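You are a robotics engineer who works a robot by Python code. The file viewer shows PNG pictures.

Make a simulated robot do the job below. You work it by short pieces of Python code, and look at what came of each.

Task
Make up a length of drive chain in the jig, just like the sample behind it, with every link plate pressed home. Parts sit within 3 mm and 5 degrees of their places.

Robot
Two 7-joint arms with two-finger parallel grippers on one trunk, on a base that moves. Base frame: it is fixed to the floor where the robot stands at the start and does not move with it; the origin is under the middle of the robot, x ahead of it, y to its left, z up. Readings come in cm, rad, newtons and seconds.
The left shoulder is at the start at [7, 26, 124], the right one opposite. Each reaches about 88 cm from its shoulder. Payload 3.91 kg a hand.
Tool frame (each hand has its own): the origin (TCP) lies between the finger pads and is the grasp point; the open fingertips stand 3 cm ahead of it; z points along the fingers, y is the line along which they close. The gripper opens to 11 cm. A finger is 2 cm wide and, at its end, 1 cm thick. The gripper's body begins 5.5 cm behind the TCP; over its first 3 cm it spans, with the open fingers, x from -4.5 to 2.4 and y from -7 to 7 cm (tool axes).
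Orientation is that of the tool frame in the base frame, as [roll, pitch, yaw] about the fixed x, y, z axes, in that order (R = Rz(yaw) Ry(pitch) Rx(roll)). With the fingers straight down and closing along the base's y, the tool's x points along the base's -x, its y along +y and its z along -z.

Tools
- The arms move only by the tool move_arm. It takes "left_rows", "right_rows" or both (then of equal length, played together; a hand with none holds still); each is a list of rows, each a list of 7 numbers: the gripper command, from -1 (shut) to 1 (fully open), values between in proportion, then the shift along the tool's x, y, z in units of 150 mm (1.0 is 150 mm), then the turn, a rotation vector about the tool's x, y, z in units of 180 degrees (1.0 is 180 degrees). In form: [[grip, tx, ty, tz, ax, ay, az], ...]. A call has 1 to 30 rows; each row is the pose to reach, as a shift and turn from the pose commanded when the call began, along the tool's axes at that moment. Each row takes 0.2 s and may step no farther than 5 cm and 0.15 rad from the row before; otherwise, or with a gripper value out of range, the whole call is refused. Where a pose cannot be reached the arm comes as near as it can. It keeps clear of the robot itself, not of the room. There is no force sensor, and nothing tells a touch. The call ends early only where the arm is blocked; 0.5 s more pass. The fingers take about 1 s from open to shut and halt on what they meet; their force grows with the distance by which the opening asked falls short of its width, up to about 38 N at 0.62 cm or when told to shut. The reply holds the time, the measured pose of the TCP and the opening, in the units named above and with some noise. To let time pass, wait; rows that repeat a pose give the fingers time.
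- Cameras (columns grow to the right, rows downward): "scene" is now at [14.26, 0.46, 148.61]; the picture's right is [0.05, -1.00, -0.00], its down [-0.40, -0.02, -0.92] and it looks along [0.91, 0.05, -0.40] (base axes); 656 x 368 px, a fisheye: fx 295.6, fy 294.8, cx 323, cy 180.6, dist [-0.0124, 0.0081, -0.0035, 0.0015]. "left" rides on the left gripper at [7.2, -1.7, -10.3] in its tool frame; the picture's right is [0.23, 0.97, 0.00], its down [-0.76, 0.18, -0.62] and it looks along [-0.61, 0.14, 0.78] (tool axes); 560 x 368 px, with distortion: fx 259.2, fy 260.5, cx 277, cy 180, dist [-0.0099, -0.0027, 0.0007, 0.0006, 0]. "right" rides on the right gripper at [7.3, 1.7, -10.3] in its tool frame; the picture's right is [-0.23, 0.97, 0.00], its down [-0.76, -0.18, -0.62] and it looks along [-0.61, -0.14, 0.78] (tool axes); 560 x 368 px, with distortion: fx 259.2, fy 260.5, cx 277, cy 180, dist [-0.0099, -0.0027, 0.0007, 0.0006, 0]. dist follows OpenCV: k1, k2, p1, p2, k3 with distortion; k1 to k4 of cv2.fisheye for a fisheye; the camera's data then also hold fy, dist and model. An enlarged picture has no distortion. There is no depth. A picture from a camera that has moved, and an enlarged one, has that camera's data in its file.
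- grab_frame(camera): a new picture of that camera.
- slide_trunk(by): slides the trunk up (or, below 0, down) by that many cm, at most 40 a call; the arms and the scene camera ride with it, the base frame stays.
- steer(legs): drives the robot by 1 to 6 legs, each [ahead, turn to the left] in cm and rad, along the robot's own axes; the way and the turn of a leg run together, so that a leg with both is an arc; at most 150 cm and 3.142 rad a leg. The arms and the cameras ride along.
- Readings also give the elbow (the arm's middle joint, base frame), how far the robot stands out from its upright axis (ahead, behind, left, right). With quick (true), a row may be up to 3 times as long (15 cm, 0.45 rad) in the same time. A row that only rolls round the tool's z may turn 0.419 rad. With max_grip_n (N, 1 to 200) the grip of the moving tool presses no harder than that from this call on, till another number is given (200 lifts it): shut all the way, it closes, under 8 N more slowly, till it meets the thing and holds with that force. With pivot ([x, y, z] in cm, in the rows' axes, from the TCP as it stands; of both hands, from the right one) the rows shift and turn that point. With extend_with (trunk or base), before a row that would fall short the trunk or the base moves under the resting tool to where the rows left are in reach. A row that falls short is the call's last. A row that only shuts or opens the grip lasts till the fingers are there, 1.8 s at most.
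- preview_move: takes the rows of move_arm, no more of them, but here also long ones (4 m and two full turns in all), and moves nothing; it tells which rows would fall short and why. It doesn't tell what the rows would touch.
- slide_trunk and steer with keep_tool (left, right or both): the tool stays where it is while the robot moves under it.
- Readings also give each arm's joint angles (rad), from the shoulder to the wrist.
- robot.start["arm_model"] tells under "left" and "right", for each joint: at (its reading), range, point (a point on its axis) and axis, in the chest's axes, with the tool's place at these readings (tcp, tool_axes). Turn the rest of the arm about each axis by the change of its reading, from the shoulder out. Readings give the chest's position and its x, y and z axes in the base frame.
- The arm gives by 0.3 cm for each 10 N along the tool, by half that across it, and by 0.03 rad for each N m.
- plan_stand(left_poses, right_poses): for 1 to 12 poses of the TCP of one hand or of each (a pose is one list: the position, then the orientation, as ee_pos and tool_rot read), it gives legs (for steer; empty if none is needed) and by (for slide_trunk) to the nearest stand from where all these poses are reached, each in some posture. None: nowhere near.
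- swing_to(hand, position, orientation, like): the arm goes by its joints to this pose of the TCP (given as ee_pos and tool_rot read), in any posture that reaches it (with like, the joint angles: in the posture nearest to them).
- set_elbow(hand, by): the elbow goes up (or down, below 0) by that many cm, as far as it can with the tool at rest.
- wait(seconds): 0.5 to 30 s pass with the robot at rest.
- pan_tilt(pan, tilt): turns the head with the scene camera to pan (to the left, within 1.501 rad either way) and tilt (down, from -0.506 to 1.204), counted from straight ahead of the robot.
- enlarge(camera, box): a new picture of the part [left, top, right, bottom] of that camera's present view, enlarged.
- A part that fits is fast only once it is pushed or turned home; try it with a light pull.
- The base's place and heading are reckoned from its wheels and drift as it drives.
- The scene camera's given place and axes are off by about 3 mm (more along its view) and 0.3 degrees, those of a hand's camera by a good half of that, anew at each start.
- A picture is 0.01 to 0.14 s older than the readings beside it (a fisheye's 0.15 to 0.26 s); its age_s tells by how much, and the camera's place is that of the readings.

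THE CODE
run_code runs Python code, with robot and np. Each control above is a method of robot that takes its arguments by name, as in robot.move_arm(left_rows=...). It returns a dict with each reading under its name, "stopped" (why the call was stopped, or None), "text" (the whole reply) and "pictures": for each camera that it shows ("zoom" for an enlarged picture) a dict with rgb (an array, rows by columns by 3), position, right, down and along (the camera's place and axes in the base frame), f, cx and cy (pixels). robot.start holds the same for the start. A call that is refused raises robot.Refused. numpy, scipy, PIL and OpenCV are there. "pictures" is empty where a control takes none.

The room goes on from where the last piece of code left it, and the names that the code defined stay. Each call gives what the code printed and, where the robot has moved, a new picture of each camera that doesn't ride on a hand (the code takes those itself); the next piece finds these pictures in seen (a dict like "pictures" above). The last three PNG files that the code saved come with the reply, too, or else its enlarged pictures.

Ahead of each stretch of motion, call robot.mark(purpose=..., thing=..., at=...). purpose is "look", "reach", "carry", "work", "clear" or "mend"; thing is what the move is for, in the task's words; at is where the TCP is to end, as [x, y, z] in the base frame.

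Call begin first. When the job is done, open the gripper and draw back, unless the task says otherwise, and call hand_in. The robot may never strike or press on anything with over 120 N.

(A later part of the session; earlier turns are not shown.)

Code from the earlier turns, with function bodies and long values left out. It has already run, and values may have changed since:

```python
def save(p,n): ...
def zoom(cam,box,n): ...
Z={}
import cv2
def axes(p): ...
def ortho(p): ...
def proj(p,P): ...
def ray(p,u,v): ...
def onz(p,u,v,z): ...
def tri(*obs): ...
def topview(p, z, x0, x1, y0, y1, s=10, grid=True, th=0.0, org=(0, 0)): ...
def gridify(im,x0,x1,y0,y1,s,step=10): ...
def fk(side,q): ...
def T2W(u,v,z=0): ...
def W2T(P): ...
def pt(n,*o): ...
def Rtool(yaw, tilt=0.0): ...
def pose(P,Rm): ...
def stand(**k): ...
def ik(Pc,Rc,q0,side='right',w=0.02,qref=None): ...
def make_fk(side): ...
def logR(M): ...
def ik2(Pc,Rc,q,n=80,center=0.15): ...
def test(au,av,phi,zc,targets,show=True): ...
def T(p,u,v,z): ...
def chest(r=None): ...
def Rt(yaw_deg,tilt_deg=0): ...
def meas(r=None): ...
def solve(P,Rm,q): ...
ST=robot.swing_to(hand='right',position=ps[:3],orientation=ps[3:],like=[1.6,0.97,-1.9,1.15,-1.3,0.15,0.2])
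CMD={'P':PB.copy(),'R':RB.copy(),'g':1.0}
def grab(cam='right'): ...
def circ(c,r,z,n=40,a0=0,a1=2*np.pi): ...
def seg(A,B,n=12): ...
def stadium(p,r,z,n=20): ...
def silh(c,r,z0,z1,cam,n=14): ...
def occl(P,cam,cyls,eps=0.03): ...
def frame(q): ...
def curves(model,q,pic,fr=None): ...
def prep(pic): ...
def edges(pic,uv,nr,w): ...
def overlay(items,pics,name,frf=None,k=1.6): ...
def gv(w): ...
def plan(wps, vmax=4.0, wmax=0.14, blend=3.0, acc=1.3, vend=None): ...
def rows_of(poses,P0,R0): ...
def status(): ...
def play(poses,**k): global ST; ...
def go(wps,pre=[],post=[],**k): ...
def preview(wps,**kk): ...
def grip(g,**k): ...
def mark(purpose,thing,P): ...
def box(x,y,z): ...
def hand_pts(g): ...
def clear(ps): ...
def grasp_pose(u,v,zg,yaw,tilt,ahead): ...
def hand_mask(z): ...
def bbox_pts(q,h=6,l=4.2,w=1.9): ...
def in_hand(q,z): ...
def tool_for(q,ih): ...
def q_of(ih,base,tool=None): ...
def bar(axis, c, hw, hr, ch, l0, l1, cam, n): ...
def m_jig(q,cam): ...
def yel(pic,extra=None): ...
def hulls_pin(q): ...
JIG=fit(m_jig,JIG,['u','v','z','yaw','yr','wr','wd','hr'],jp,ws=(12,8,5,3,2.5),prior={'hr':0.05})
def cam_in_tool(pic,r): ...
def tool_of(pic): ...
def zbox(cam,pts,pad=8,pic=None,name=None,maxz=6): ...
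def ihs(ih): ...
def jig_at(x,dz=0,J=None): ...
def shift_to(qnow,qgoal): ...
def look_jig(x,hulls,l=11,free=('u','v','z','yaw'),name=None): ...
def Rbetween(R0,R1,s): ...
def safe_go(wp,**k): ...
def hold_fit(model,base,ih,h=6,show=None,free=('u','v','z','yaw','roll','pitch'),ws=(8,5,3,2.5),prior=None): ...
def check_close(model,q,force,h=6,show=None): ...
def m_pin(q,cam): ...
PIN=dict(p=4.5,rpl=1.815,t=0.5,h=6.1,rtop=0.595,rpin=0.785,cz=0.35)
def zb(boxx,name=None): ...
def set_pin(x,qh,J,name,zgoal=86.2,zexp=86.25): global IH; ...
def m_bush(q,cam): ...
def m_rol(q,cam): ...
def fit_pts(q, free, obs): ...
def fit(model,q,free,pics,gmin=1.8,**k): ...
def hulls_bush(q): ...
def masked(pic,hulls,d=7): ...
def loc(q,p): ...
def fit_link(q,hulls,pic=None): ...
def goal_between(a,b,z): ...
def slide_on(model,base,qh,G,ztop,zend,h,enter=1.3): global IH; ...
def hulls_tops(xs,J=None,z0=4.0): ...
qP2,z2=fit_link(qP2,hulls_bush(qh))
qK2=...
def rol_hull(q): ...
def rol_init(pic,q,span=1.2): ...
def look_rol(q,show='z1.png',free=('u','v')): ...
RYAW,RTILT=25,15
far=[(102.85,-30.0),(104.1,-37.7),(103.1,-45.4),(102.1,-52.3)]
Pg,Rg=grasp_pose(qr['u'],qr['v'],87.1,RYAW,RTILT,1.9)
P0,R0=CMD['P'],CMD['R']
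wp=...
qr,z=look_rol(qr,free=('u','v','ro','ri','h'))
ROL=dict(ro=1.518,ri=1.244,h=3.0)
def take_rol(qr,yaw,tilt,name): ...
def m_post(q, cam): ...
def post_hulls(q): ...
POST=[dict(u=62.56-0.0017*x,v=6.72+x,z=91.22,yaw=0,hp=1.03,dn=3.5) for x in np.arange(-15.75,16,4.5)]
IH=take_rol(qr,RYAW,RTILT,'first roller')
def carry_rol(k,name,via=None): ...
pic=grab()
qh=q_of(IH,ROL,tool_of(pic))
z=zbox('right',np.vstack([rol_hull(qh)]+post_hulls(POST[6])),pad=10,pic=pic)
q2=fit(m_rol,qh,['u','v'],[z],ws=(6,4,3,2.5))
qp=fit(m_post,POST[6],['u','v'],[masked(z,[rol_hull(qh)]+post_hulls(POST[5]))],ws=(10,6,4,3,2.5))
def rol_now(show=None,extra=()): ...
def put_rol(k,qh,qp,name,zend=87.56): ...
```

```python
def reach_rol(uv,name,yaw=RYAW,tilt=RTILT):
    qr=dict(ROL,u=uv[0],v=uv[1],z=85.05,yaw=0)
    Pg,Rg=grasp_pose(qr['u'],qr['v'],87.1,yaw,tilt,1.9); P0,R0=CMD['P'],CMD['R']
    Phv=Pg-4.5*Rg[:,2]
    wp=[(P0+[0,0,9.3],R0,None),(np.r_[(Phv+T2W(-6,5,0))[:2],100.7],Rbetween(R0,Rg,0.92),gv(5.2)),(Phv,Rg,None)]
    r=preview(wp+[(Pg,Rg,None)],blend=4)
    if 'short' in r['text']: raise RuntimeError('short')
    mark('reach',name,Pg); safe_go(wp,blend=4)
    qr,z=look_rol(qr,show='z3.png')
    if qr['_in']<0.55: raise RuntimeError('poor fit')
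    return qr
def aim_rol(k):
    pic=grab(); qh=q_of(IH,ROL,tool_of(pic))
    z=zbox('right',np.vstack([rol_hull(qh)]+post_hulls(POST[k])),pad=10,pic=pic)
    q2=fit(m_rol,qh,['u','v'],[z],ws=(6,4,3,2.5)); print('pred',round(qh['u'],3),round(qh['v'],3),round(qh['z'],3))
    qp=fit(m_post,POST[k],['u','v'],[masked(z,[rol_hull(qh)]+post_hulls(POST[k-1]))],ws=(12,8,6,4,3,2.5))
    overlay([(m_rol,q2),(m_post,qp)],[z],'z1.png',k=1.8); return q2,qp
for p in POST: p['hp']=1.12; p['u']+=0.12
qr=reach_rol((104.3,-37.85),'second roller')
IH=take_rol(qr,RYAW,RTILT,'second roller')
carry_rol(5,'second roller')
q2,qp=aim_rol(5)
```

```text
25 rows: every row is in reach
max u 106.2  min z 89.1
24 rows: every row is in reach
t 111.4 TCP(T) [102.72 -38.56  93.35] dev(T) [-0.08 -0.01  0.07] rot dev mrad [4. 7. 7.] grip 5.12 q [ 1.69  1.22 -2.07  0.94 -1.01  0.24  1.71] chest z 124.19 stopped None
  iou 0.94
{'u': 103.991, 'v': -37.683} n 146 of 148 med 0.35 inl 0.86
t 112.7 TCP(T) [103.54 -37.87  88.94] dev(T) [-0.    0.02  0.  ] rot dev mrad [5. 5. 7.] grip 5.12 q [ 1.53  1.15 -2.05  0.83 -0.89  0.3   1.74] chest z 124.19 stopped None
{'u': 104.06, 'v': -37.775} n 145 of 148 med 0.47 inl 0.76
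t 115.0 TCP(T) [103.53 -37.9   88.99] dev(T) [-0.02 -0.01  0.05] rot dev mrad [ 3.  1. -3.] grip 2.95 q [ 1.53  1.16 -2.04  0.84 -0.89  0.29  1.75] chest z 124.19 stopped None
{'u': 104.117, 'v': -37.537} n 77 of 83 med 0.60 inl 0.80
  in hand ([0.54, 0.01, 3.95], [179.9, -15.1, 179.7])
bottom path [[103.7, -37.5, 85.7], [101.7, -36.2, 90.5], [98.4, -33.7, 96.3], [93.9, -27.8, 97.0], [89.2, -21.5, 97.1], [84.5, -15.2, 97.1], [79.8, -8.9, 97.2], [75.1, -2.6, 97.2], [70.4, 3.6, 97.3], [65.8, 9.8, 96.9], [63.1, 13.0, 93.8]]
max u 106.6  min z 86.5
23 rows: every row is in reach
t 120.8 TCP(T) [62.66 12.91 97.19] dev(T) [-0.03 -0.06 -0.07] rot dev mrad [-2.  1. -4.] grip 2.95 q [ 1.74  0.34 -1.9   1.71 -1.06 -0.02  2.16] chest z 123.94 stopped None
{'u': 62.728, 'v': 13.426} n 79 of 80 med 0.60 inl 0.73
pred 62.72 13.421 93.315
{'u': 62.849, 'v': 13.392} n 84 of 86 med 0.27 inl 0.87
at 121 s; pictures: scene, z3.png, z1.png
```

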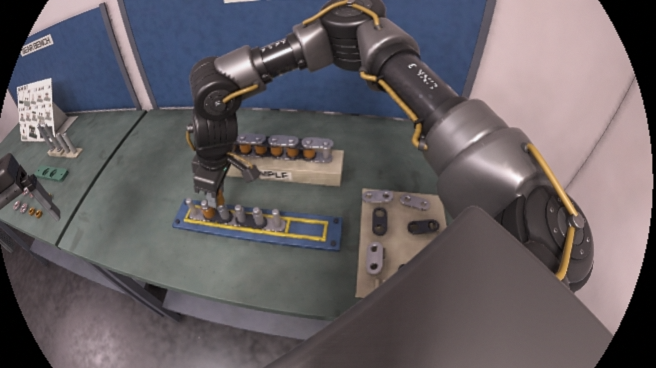

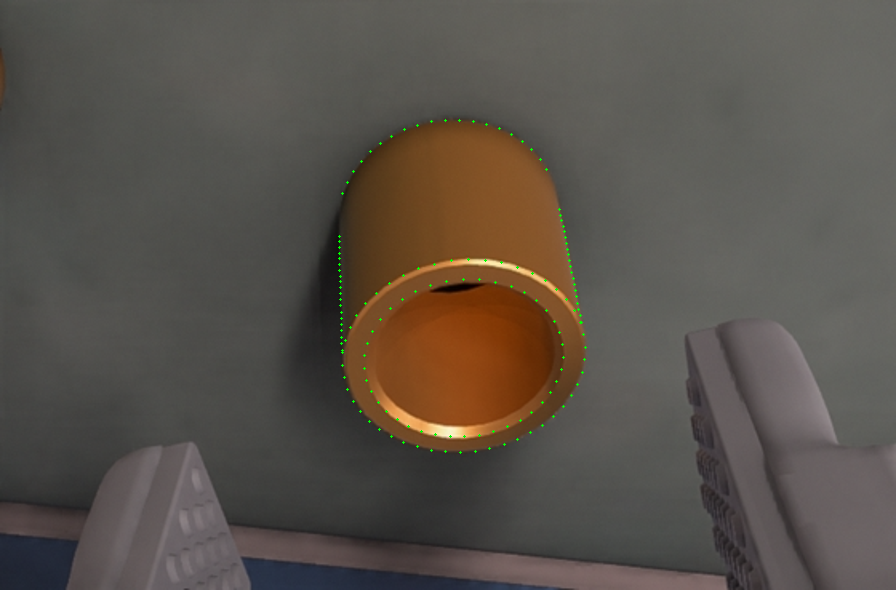

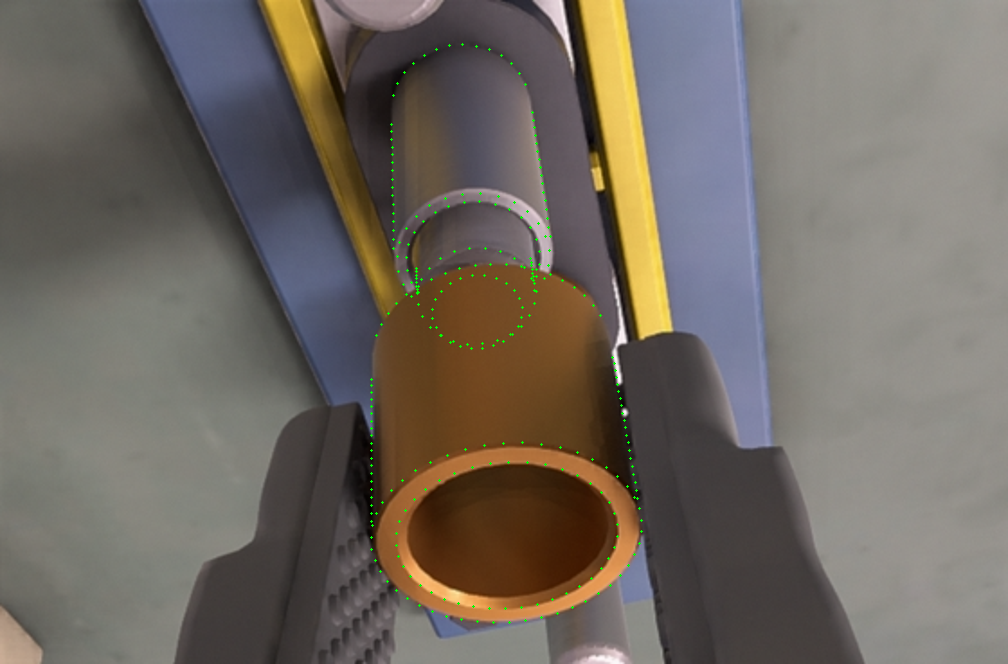

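```python
qR5=put_rol(5,q2,qp,'second roller'); import shutil; shutil.copy('z1.png','z2.png')
qr=reach_rol((103.2,-45.3),'third roller',yaw=20)
IH=take_rol(qr,20,RTILT,'third roller')
carry_rol(4,'third roller')
q2,qp=aim_rol(4)
```

```text
t 122.0 TCP(T) [62.82 12.95 94.33] dev(T) [0.01 0.02 0.07] rot dev mrad [-2.  3. -3.] grip 2.95 q [ 1.69  0.33 -1.92  1.68 -1.03 -0.06  2.13] chest z 123.94 stopped None
{'u': 62.87, 'v': 13.605, 'z': 90.471} n 76 of 81 med 0.42 inl 0.80
  slip along z 0.00
t 123.2 TCP(T) [62.83 13.07 91.4 ] dev(T) [ 0.02  0.14 -0.1 ] rot dev mrad [-2.  1. -4.] grip 2.95 q [ 1.63  0.33 -1.93  1.66 -1.   -0.1   2.09] chest z 123.94 stopped None
{'u': 62.814, 'v': 13.544, 'z': 87.722} n 56 of 67 med 0.67 inl 0.59
  slip along z 0.02
t 123.7 TCP(T) [62.84 13.09 91.39] dev(T) [ 0.03  0.16 -0.11] rot dev mrad [-2.  1. -4.] grip 4.57 q [ 1.63  0.33 -1.93  1.65 -1.   -0.1   2.09] chest z 123.94 stopped None
{'u': 62.832, 'v': 13.61, 'z': 87.547} n 119 of 133 med 0.65 inl 0.76
25 rows: every row is in reach
max u 105.0  min z 89.2
24 rows: every row is in reach
t 129.2 TCP(T) [101.69 -45.89  93.41] dev(T) [ 0.05 -0.03  0.13] rot dev mrad [-3. -1.  3.] grip 5.17 q [ 1.76  1.34 -2.14  0.95 -1.01  0.23  1.69] chest z 124.07 stopped None
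  iou 0.94
{'u': 102.943, 'v': -45.039} n 146 of 148 med 0.51 inl 0.74
t 130.6 TCP(T) [102.46 -45.26  88.96] dev(T) [-0.03 -0.05  0.02] rot dev mrad [-3. -1.  5.] grip 5.17 q [ 1.58  1.27 -2.13  0.87 -0.86  0.31  1.75] chest z 124.07 stopped None
{'u': 103.123, 'v': -44.999} n 144 of 148 med 0.67 inl 0.72
t 133.1 TCP(T) [102.46 -45.24  88.86] dev(T) [-0.02 -0.03 -0.08] rot dev mrad [-4. -2. -4.] grip 2.95 q [ 1.57  1.27 -2.12  0.86 -0.86  0.31  1.75] chest z 124.07 stopped None
{'u': 103.062, 'v': -44.986} n 80 of 82 med 0.43 inl 0.62
  in hand ([0.49, 0.03, 3.9], [-179.8, -15.0, 179.7])
bottom path [[102.6, -44.8, 85.8], [100.5, -43.5, 90.8], [97.3, -40.7, 96.5], [92.9, -34.4, 97.1], [88.4, -27.8, 97.1], [83.9, -21.2, 97.2], [79.4, -14.6, 97.2], [74.9, -8.0, 97.2], [70.4, -1.4, 97.3], [65.9, 5.1, 96.9], [63.1, 8.5, 93.9]]
max u 105.5  min z 86.5
23 rows: every row is in reach
t 138.2 TCP(T) [62.67  8.48 97.16] dev(T) [-0.02  0.04 -0.04] rot dev mrad [ 1.  0. -6.] grip 2.95 q [ 1.75  0.44 -1.91  1.88 -1.06 -0.08  2.21] chest z 124.16 stopped None
{'u': 62.616, 'v': 9.064} n 79 of 80 med 0.42 inl 0.68
pred 62.606 9.059 93.32
{'u': 62.591, 'v': 8.967} n 89 of 91 med 0.37 inl 0.92
at 138 s; pictures: scene, z2.png, z3.png, z1.png
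```

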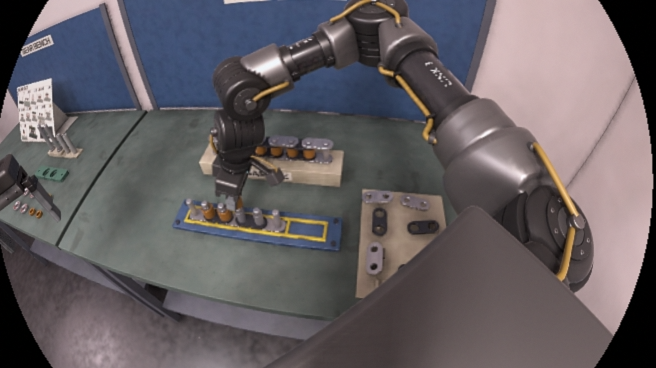

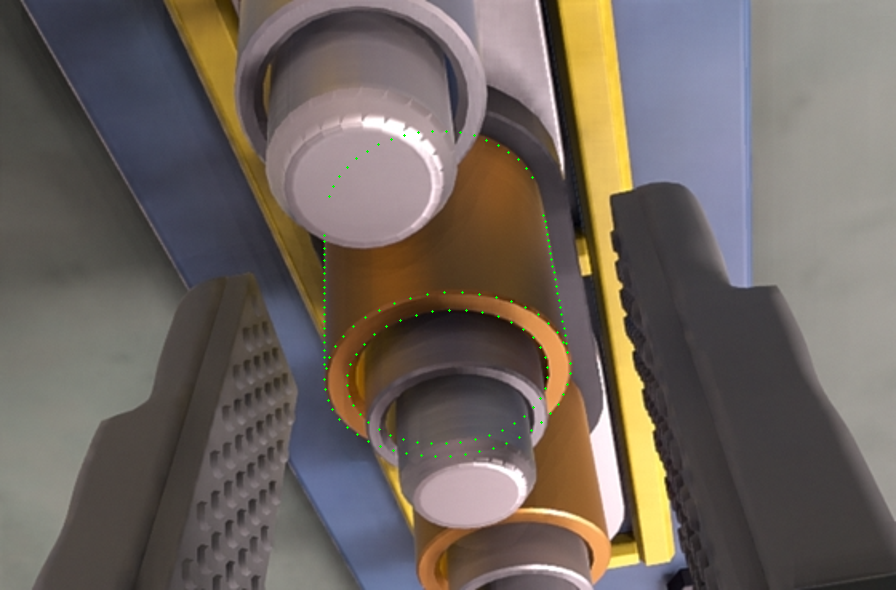

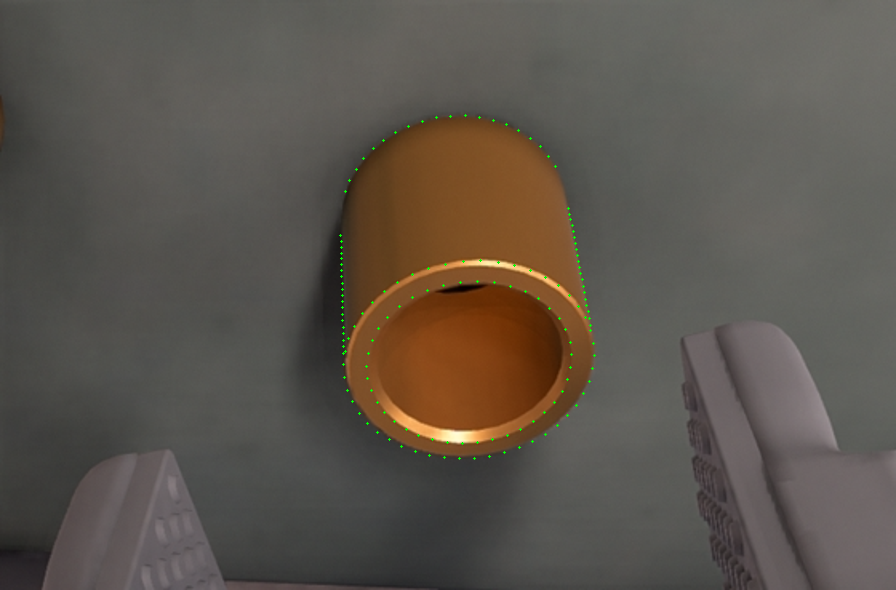

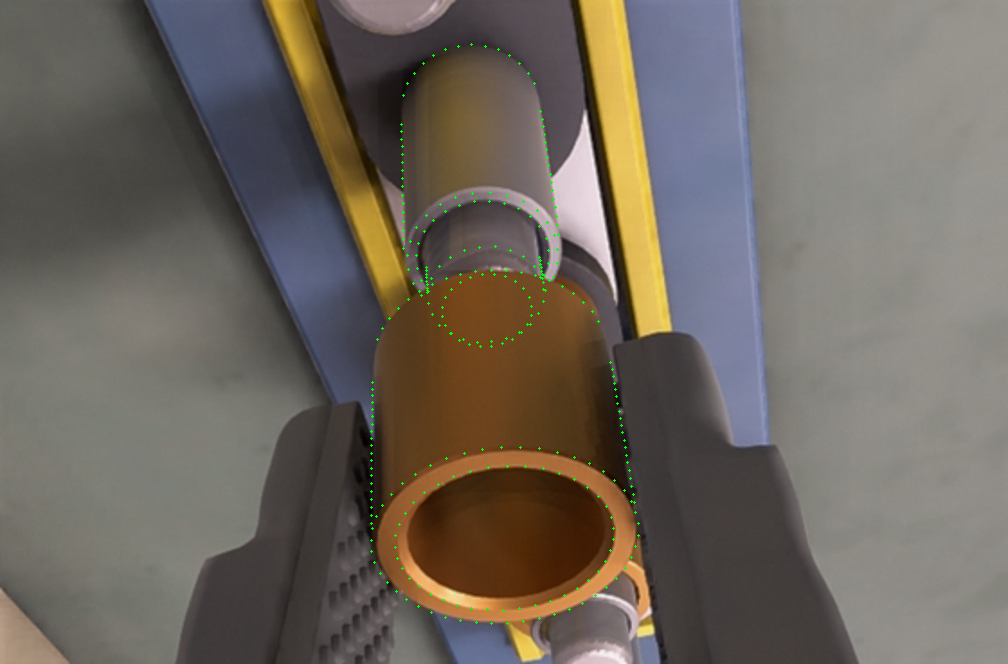

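```python
qR4=put_rol(4,q2,qp,'third roller'); shutil.copy('z1.png','z2.png')
qr=reach_rol((102.0,-52.0),'fourth roller',yaw=15)
IH=take_rol(qr,15,RTILT,'fourth roller')
carry_rol(3,'fourth roller')
q2,qp=aim_rol(3)
```

```text
t 139.5 TCP(T) [62.68  8.36 94.28] dev(T) [0.01 0.03 0.08] rot dev mrad [ 1.  0. -6.] grip 2.95 q [ 1.69  0.44 -1.92  1.86 -1.03 -0.13  2.17] chest z 124.16 stopped None
{'u': 62.739, 'v': 9.062, 'z': 90.412} n 79 of 81 med 0.47 inl 0.74
  slip along z -0.02
t 140.7 TCP(T) [62.64  8.29 91.5 ] dev(T) [-0.02 -0.05  0.06] rot dev mrad [ 1.  0. -4.] grip 2.95 q [ 1.66  0.43 -1.97  1.84 -0.99 -0.16  2.15] chest z 123.78 stopped None
{'u': 62.696, 'v': 8.829, 'z': 87.684} n 56 of 67 med 0.45 inl 0.76
  slip along z 0.07
t 141.5 TCP(T) [62.66  8.29 91.48] dev(T) [-0.   -0.05  0.04] rot dev mrad [ 1.  0. -4.] grip 4.55 q [ 1.66  0.43 -1.96  1.83 -0.99 -0.16  2.15] chest z 123.79 stopped None
{'u': 62.723, 'v': 9.038, 'z': 87.413} n 111 of 128 med 0.57 inl 0.72
25 rows: every row is in reach
max u 103.7  min z 89.1
24 rows: every row is in reach
t 146.8 TCP(T) [100.35 -52.41  93.42] dev(T) [-0.05  0.02  0.14] rot dev mrad [-2.  2. -0.] grip 5.14 q [ 1.77  1.42 -2.13  0.89 -1.04  0.24  1.64] chest z 124.05 stopped None
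  iou 0.96
{'u': 101.953, 'v': -52.163} n 146 of 148 med 0.37 inl 0.78
t 148.4 TCP(T) [101.46 -52.27  88.82] dev(T) [-0.02  0.02 -0.12] rot dev mrad [-3.  2. -1.] grip 5.14 q [ 1.55  1.35 -2.14  0.79 -0.85  0.37  1.72] chest z 124.05 stopped None
{'u': 102.024, 'v': -52.234} n 144 of 148 med 0.31 inl 0.82
t 151.2 TCP(T) [101.4  -52.24  88.93] dev(T) [-0.08  0.05 -0.01] rot dev mrad [-2.  2. -0.] grip 2.95 q [ 1.55  1.34 -2.14  0.79 -0.85  0.38  1.72] chest z 124.05 stopped None
{'u': 102.067, 'v': -52.205} n 53 of 81 med 0.92 inl 0.53
  in hand ([0.58, -0.17, 4.05], [-179.9, -14.8, 179.8])
bottom path [[101.7, -52.1, 85.6], [99.7, -50.9, 90.4], [96.6, -48.3, 96.2], [92.6, -42.1, 96.9], [88.5, -35.5, 97.0], [84.4, -28.8, 97.0], [80.2, -22.2, 97.1], [76.1, -15.6, 97.2], [71.9, -9.0, 97.2], [67.8, -2.4, 97.3], [64.1, 2.8, 95.2], [62.7, 4.5, 93.3]]
max u 104.5  min z 86.5
24 rows: every row is in reach
t 156.8 TCP(T) [62.57  4.08 97.34] dev(T) [ 0.06  0.08 -0.02] rot dev mrad [-2.  1. -7.] grip 2.95 q [ 1.75  0.54 -1.87  2.03 -1.12 -0.11  2.24] chest z 123.72 stopped None
{'u': 62.849, 'v': 4.605} n 60 of 82 med 1.23 inl 0.47
pred 62.87 4.616 93.292
{'u': 62.689, 'v': 4.55} n 87 of 90 med 0.26 inl 0.84
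at 157 s; pictures: scene, z2.png, z3.png, z1.png
```

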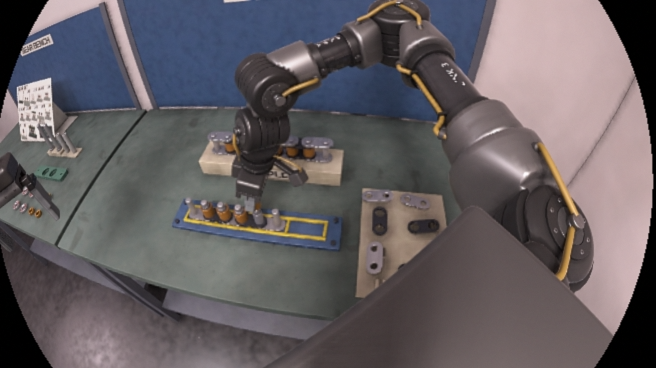

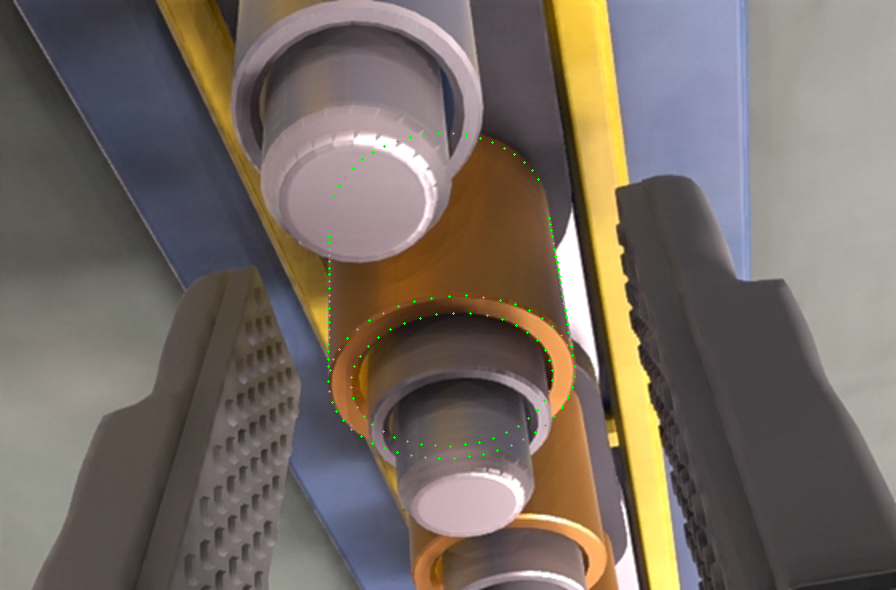

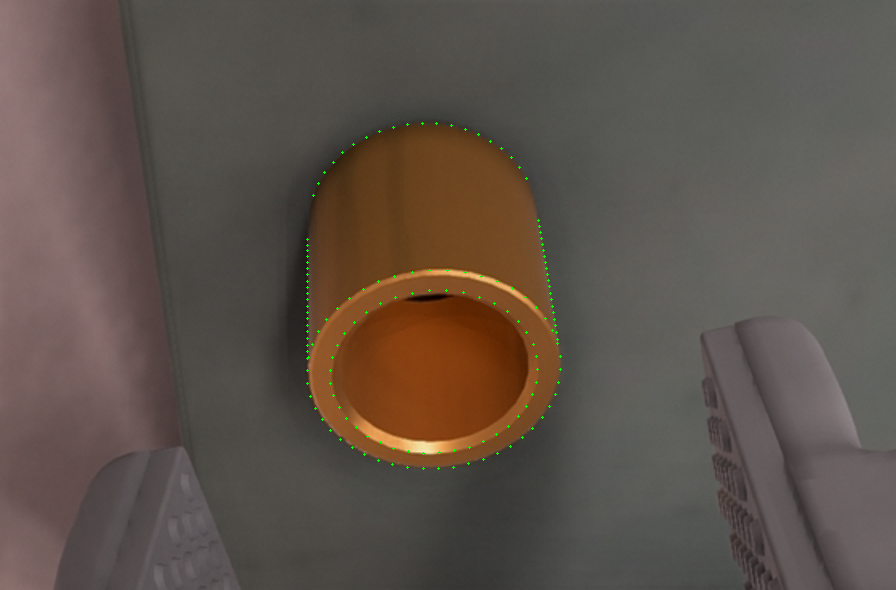

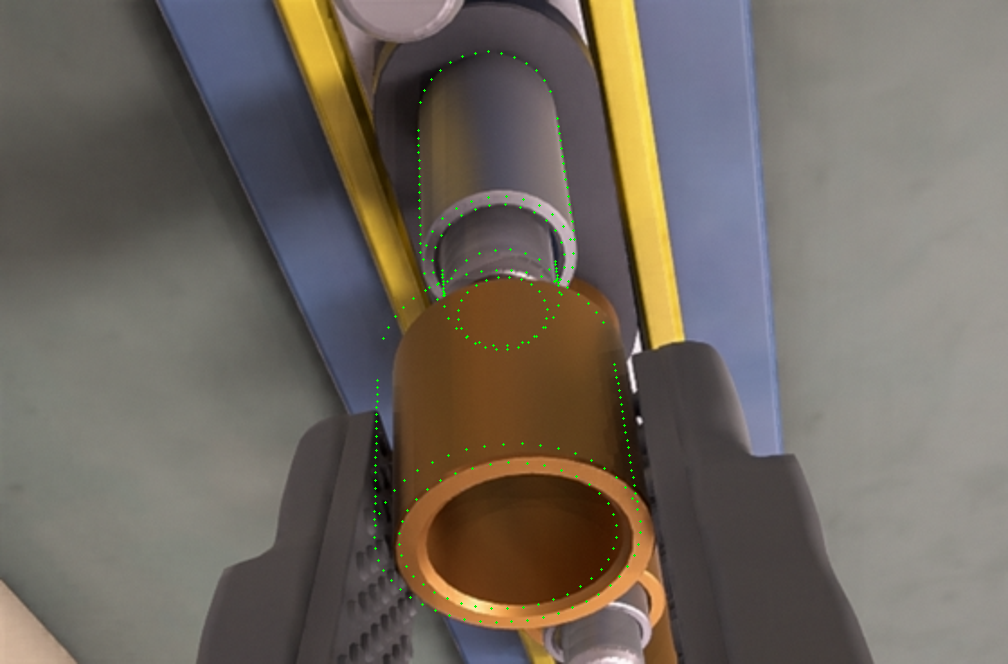

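```python
IH=(np.array([IH[0][0]-0.08,0.0,IH[0][2]]),IH[1])
q2,qp=aim_rol(3)
IH=in_hand(q2,{'tool':tool_of(grab())}); print(ihs(IH))
```

```text
{'u': 62.7, 'v': 4.787} n 80 of 80 med 0.62 inl 0.67
pred 62.705 4.695 93.312
{'u': 62.689, 'v': 4.553} n 90 of 95 med 0.35 inl 0.85
([0.41, 0.01, 4.07], [-179.9, -14.8, 179.8])
at 157 s; pictures: z1.png
```

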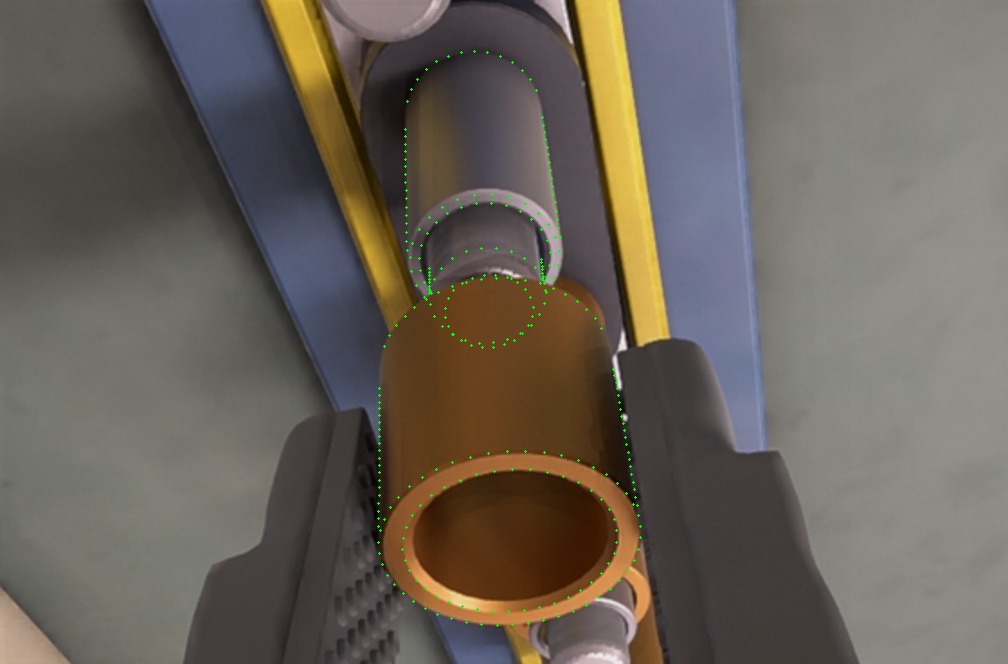

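```python
qR3=put_rol(3,q2,dict(qp,v=qp['v']+0.08),'fourth roller')
Z['sc5']=zbox('scene',bbox_pts(jig_at(4),l=14),pad=3,name='z3.png')
```

```text
t 158.1 TCP(T) [62.52  3.98 94.35] dev(T) [ 0.02  0.14 -0.02] rot dev mrad [-1.  0. -5.] grip 2.95 q [ 1.69  0.55 -1.88  2.01 -1.1  -0.18  2.21] chest z 123.73 stopped None
{'u': 62.491, 'v': 4.532, 'z': 90.578} n 79 of 81 med 0.51 inl 0.78
  slip along z 0.07
t 159.3 TCP(T) [62.55  3.84 91.7 ] dev(T) [ 0.05 -0.    0.09] rot dev mrad [-3.  1. -6.] grip 2.95 q [ 1.62  0.54 -1.9   1.98 -1.07 -0.23  2.17] chest z 123.72 stopped None
{'u': 62.599, 'v': 4.397, 'z': 87.855} n 53 of 69 med 0.54 inl 0.62
  slip along z 0.16
t 159.8 TCP(T) [62.5   3.92 91.75] dev(T) [0.   0.08 0.14] rot dev mrad [-3.  2.  2.] grip 4.56 q [ 1.62  0.54 -1.9   1.98 -1.07 -0.22  2.16] chest z 123.73 stopped None
{'u': 62.644, 'v': 4.676, 'z': 87.629} n 100 of 134 med 0.55 inl 0.76
at 160 s; pictures: scene, z2.png, z1.png, z3.png
```

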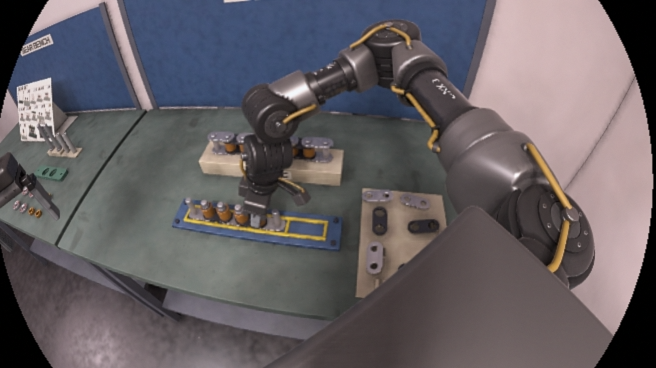

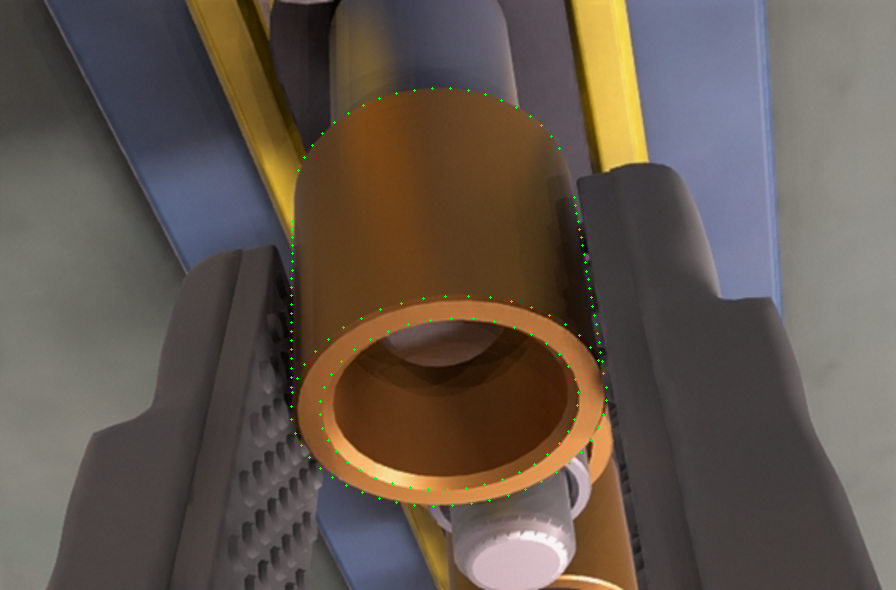

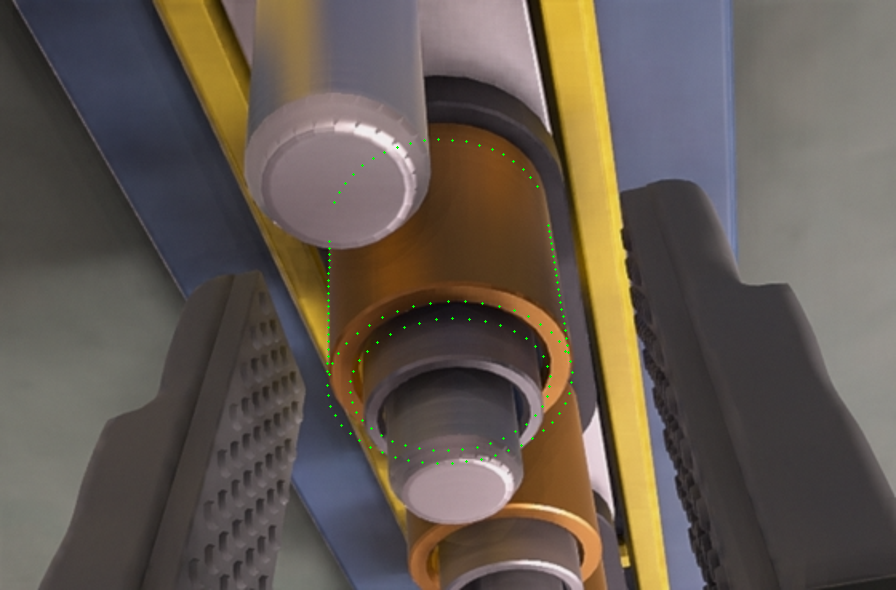

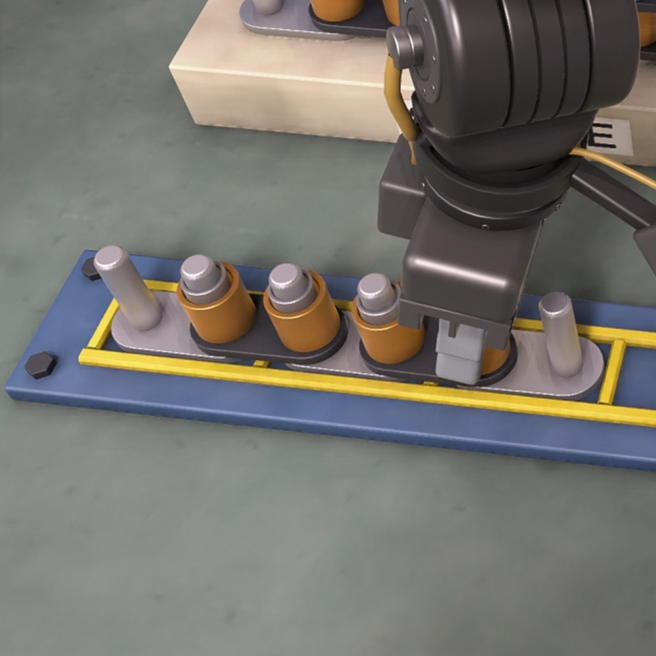

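```python
qD=dict(PIN,u=78.9,v=-50.7,z=85.0,yaw=6)
Pg,Rg=grasp_pose(qD['u'],qD['v'],90.5,qD['yaw']+90,0,0)
mark('reach','fourth pin link',Pg)
z0=ST['chest position'][2]; tr0=ST['trunk travel left (down, up)']; print(tr0)
ST=robot.slide_trunk(by=17); print(ST['text'],ST['stopped'])
pic=grab(); P,Rm=tool_of(pic); print(W2T(P),W2T(P-CMD['P']),1000*logR(Rm@CMD['R'].T)); H9=pic; save(pic,'z1.png')
```

```text
[-75.0, 19.0]
t: 162.5
left_ee_pos: [26.59, 39.73, 136.55]
left_tool_rot: [3.14, -0.001, -2.142]
left_grip_width: 11.0
left_joint angles: [2.374, 0.483, -2.103, 1.812, -1.299, 0.649, 2.796]
left_elbow: [2.15, 34.29, 165.01]
right_ee_pos: [60.1, 17.9, 108.78]
right_tool_rot: [3.14, 0.255, -1.345]
right_grip_width: 4.56
right_joint angles: [1.628, 0.536, -1.915, 1.977, -1.051, -0.223, 2.161]
right_elbow: [77.51, -4.01, 141.94]
trunk travel left (down, up): [-92.0, 2.0]
robot x, y, heading: [19.56, -15.65, 0.996]
stands out: [55.3, 28.4, 48.9, 50.1]
chest position: [19.49, -15.32, 141.0]
chest axes: [[0.5414, 0.8408, -0.0005], [-0.8408, 0.5414, 0.0], [0.0003, 0.0004, 1.0]]
head pan, tilt: [-0.648, 0.85] None
[ 62.49   3.91 108.79] [-0.01  0.07 17.18] [-3.2  -1.45  2.38]
at 162 s; pictures: scene, z1.png
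```

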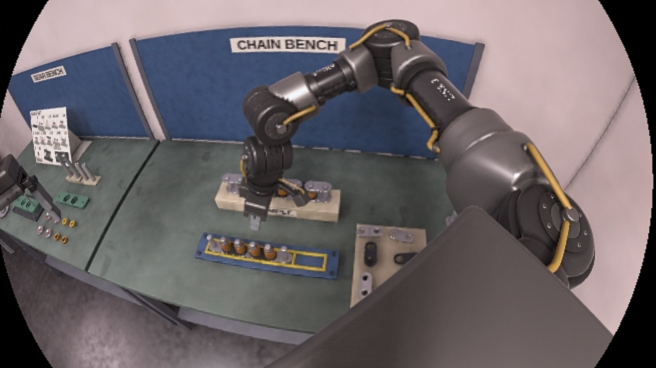

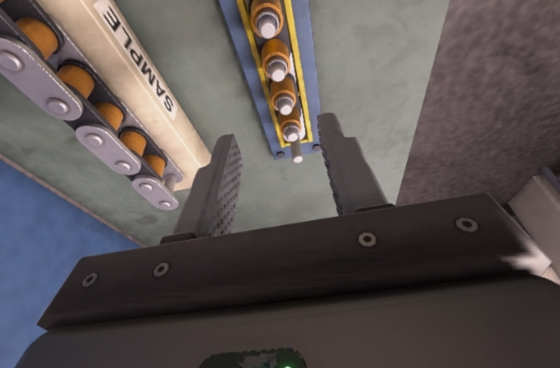

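```python
CMD['P']=CMD['P']+[0,0,17.0]
Z['sm1']=zb([0,20,150,150],'z1.png'); Z['sm2']=zb([105,130,205,215],'z2.png')
Z['sm3']=robot.enlarge(camera='scene',box=[292,170,347,225])['pictures']['zoom']; save(Z['sm3'],'z3.png')
Phv=Pg+[0,0,6]
wp=[(T2W(69,-18,98.5),Rbetween(CMD['R'],Rg,0.7),gv(7.8)),(Phv,Rg,None)]
preview(wp+[(Pg,Rg,None)],blend=8)
```

```text
20 rows: every row is in reach
at 162 s; pictures: scene, z1.png, z2.png, z3.png
```

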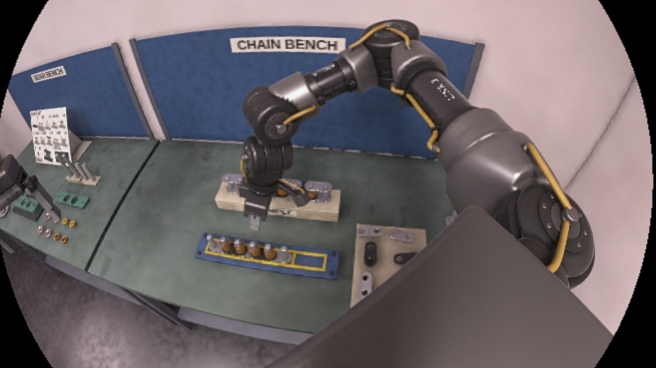

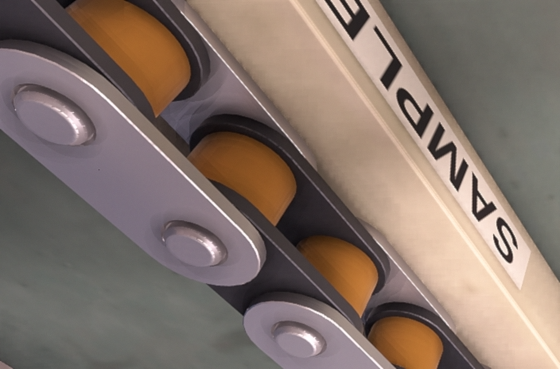

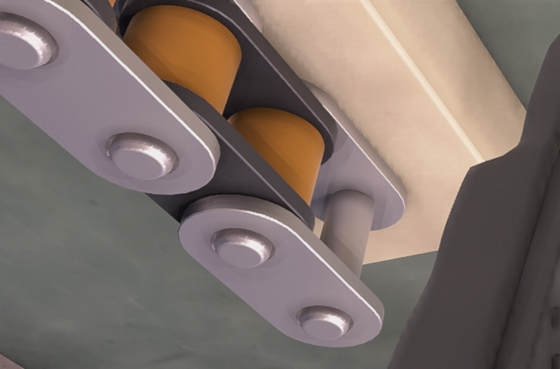

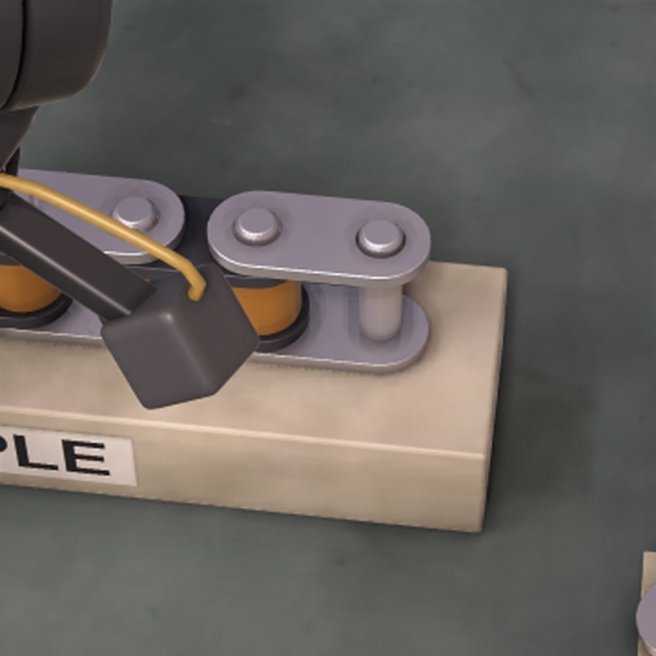

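```python
safe_go(wp,blend=8)
z=zbox('right',bbox_pts(qD),pad=20); Z['hD2']=z
qD=fit(m_pin,qD,['u','v','yaw','z'],[z],ws=(20,14,10,6,4,3,2.5),show='z1.png')
H10=grab(); save(H10,'z2.png'); P,Rm=tool_of(H10); print('dev',W2T(P-CMD['P']))
```

```text
max u 85.1  min z 93.5
18 rows: every row is in reach
t 167.2 TCP(T) [ 78.94 -50.53  96.58] dev(T) [0.04 0.17 0.08] rot dev mrad [ 3.  4. -4.] grip 7.77 q [ 1.34  1.63 -2.11  1.63 -0.8  -0.02  0.65] chest z 141.23 stopped None
{'u': 79.198, 'v': -50.615, 'yaw': 5.995, 'z': 85.028} n 195 of 208 med 0.39 inl 0.85
dev [0.08 0.06 0.12]
at 167 s; pictures: scene, z1.png, z2.png
```

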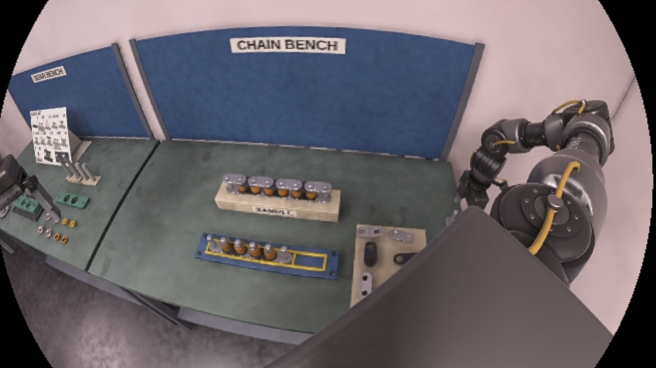

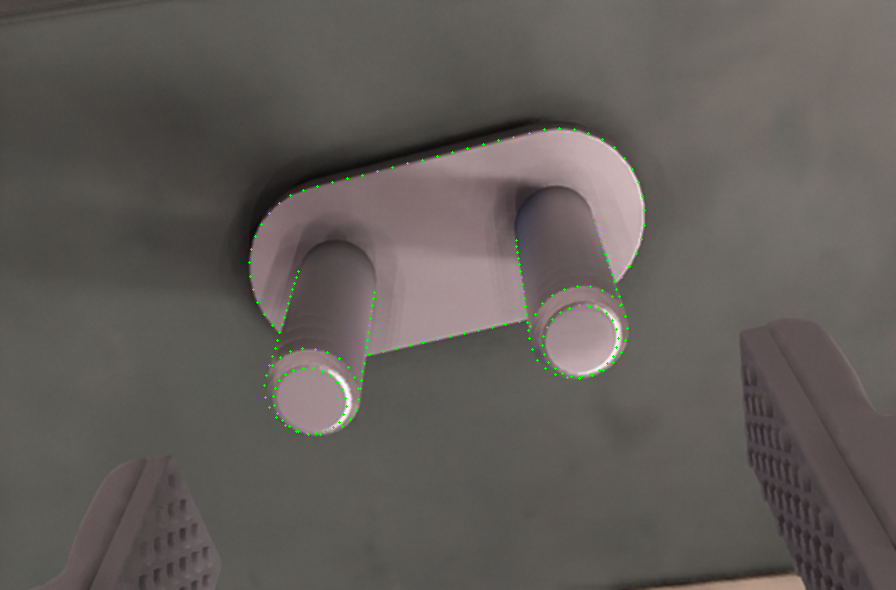

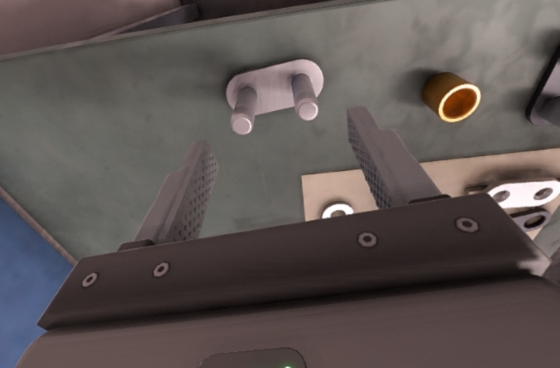

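```python
a=W2T(onz(H10,459,102,88.05)); qM,z=look_rol(dict(ROL,u=a[0],v=a[1],z=85.05,yaw=0),show=None)
Pg,Rg=grasp_pose(qD['u'],qD['v'],90.5,qD['yaw']+90,0,0)
go([(Pg+[0,0,4],Rg,None),(Pg,Rg,None)],vmax=2.5,acc=0.8)
q3,IH,z=check_close(m_pin,qD,32)
JIG.update(u=62.58,v=6.7,z=86.22,yaw=90.1)
Ph,Rh=tool_for(jig_at(-13.5,1.2),IH); P0,R0=CMD['P'],CMD['R']
wp=[(P0+T2W(-0.5,1,5.5),R0,None),(Ph+T2W(2,-7,4),Rh,None),(Ph+[0,0,2.5],Rh,None),(Ph,Rh,None)]
print([W2T(P+Rm@IH[0]).round(1).tolist() for P,Rm,g in plan(wp,blend=4)])
mark('carry','fourth pin link to its pocket in the jig',Ph-[0,0,1.2])
safe_go(wp,blend=4,vend=0.8)
qh,IH,z=hold_fit(m_pin,PIN,IH,show='z2.png')
J=look_jig(-10,hulls_pin(qh)+hulls_pin(qP2)+post_hulls(POST[3]),l=10,name='z1.png'); print('goal',jig_at(-13.5,0,J))
qP2,z2=fit_link(qP2,hulls_pin(qh)+hulls_bush(qK2)+post_hulls(POST[3])); overlay([(m_pin,qP2)],[z2],'z3.png')
```

```text
iou 0.83
{'u': 65.27, 'v': -48.607} n 127 of 148 med 1.04 inl 0.49
t 168.6 TCP(T) [ 79.31 -50.68  90.42] dev(T) [ 0.11 -0.07 -0.08] rot dev mrad [ 2.  6. -4.] grip 7.77 q [ 1.18  1.48 -2.21  1.49 -0.54  0.04  0.72] chest z 141.24 stopped None
{'u': 79.101, 'v': -50.594, 'yaw': 6.15, 'z': 85.018} n 195 of 201 med 0.42 inl 0.83
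t 169.8 TCP(T) [ 79.29 -50.67  90.38] dev(T) [ 0.1  -0.05 -0.12] rot dev mrad [ 3. -2. -4.] grip 5.98 q [ 1.18  1.48 -2.21  1.49 -0.53  0.03  0.72] chest z 141.24 stopped None
{'u': 79.193, 'v': -50.653, 'yaw': 5.89, 'z': 85.145, 'roll': 0.174, 'pitch': -0.446} n 128 of 133 med 0.32 inl 0.85
  in hand ([0.06, 0.01, 5.45], [180.0, 0.3, -90.2])
[[79.1, -50.5, 85.8], [78.9, -50.2, 87.8], [78.5, -49.1, 90.1], [77.3, -46.2, 90.6], [76.0, -42.9, 90.7], [74.8, -39.7, 90.8], [73.5, -36.4, 90.9], [72.2, -33.2, 91.0], [70.9, -29.9, 91.0], [69.6, -26.6, 91.1], [68.4, -23.4, 91.2], [67.1, -20.1, 91.3], [65.8, -16.9, 91.3], [64.6, -13.5, 91.2], [63.5, -10.0, 90.6], [62.7, -7.2, 89.8], [62.6, -6.8, 88.2], [62.6, -6.8, 87.4]]
max u 85.3  min z 88.4
18 rows: every row is in reach
t 173.9 TCP(T) [62.63 -6.62 92.96] dev(T) [0.08 0.14 0.09] rot dev mrad [ 4.  1. -0.] grip 5.97 q [ 1.28  0.58 -1.96  1.81 -1.09 -0.36  0.4 ] chest z 141.2 stopped None
{'u': 62.567, 'v': -6.665, 'z': 87.486, 'yaw': 90.064, 'roll': 0.291, 'pitch': -0.057} n 131 of 135 med 0.41 inl 0.80
  in hand ([0.0, 0.02, 5.53], [-179.9, 0.1, -90.1])
{'u': 62.449, 'v': 6.843, 'z': 86.254, 'yaw': 90.304} n 67 of 71 med 0.26 inl 0.83
goal {'u': np.float64(62.52067193379859), 'v': np.float64(-6.656947505075434), 'z': 86.2542027389345, 'yaw': 90.3041187725266}
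{'u': 62.409, 'v': 2.386, 'z': 86.185, 'yaw': 90.736, 'roll': 0.063, 'pitch': 0.016} n 71 of 82 med 0.19 inl 0.82
at 174 s; pictures: scene, z2.png, z1.png, z3.png
```

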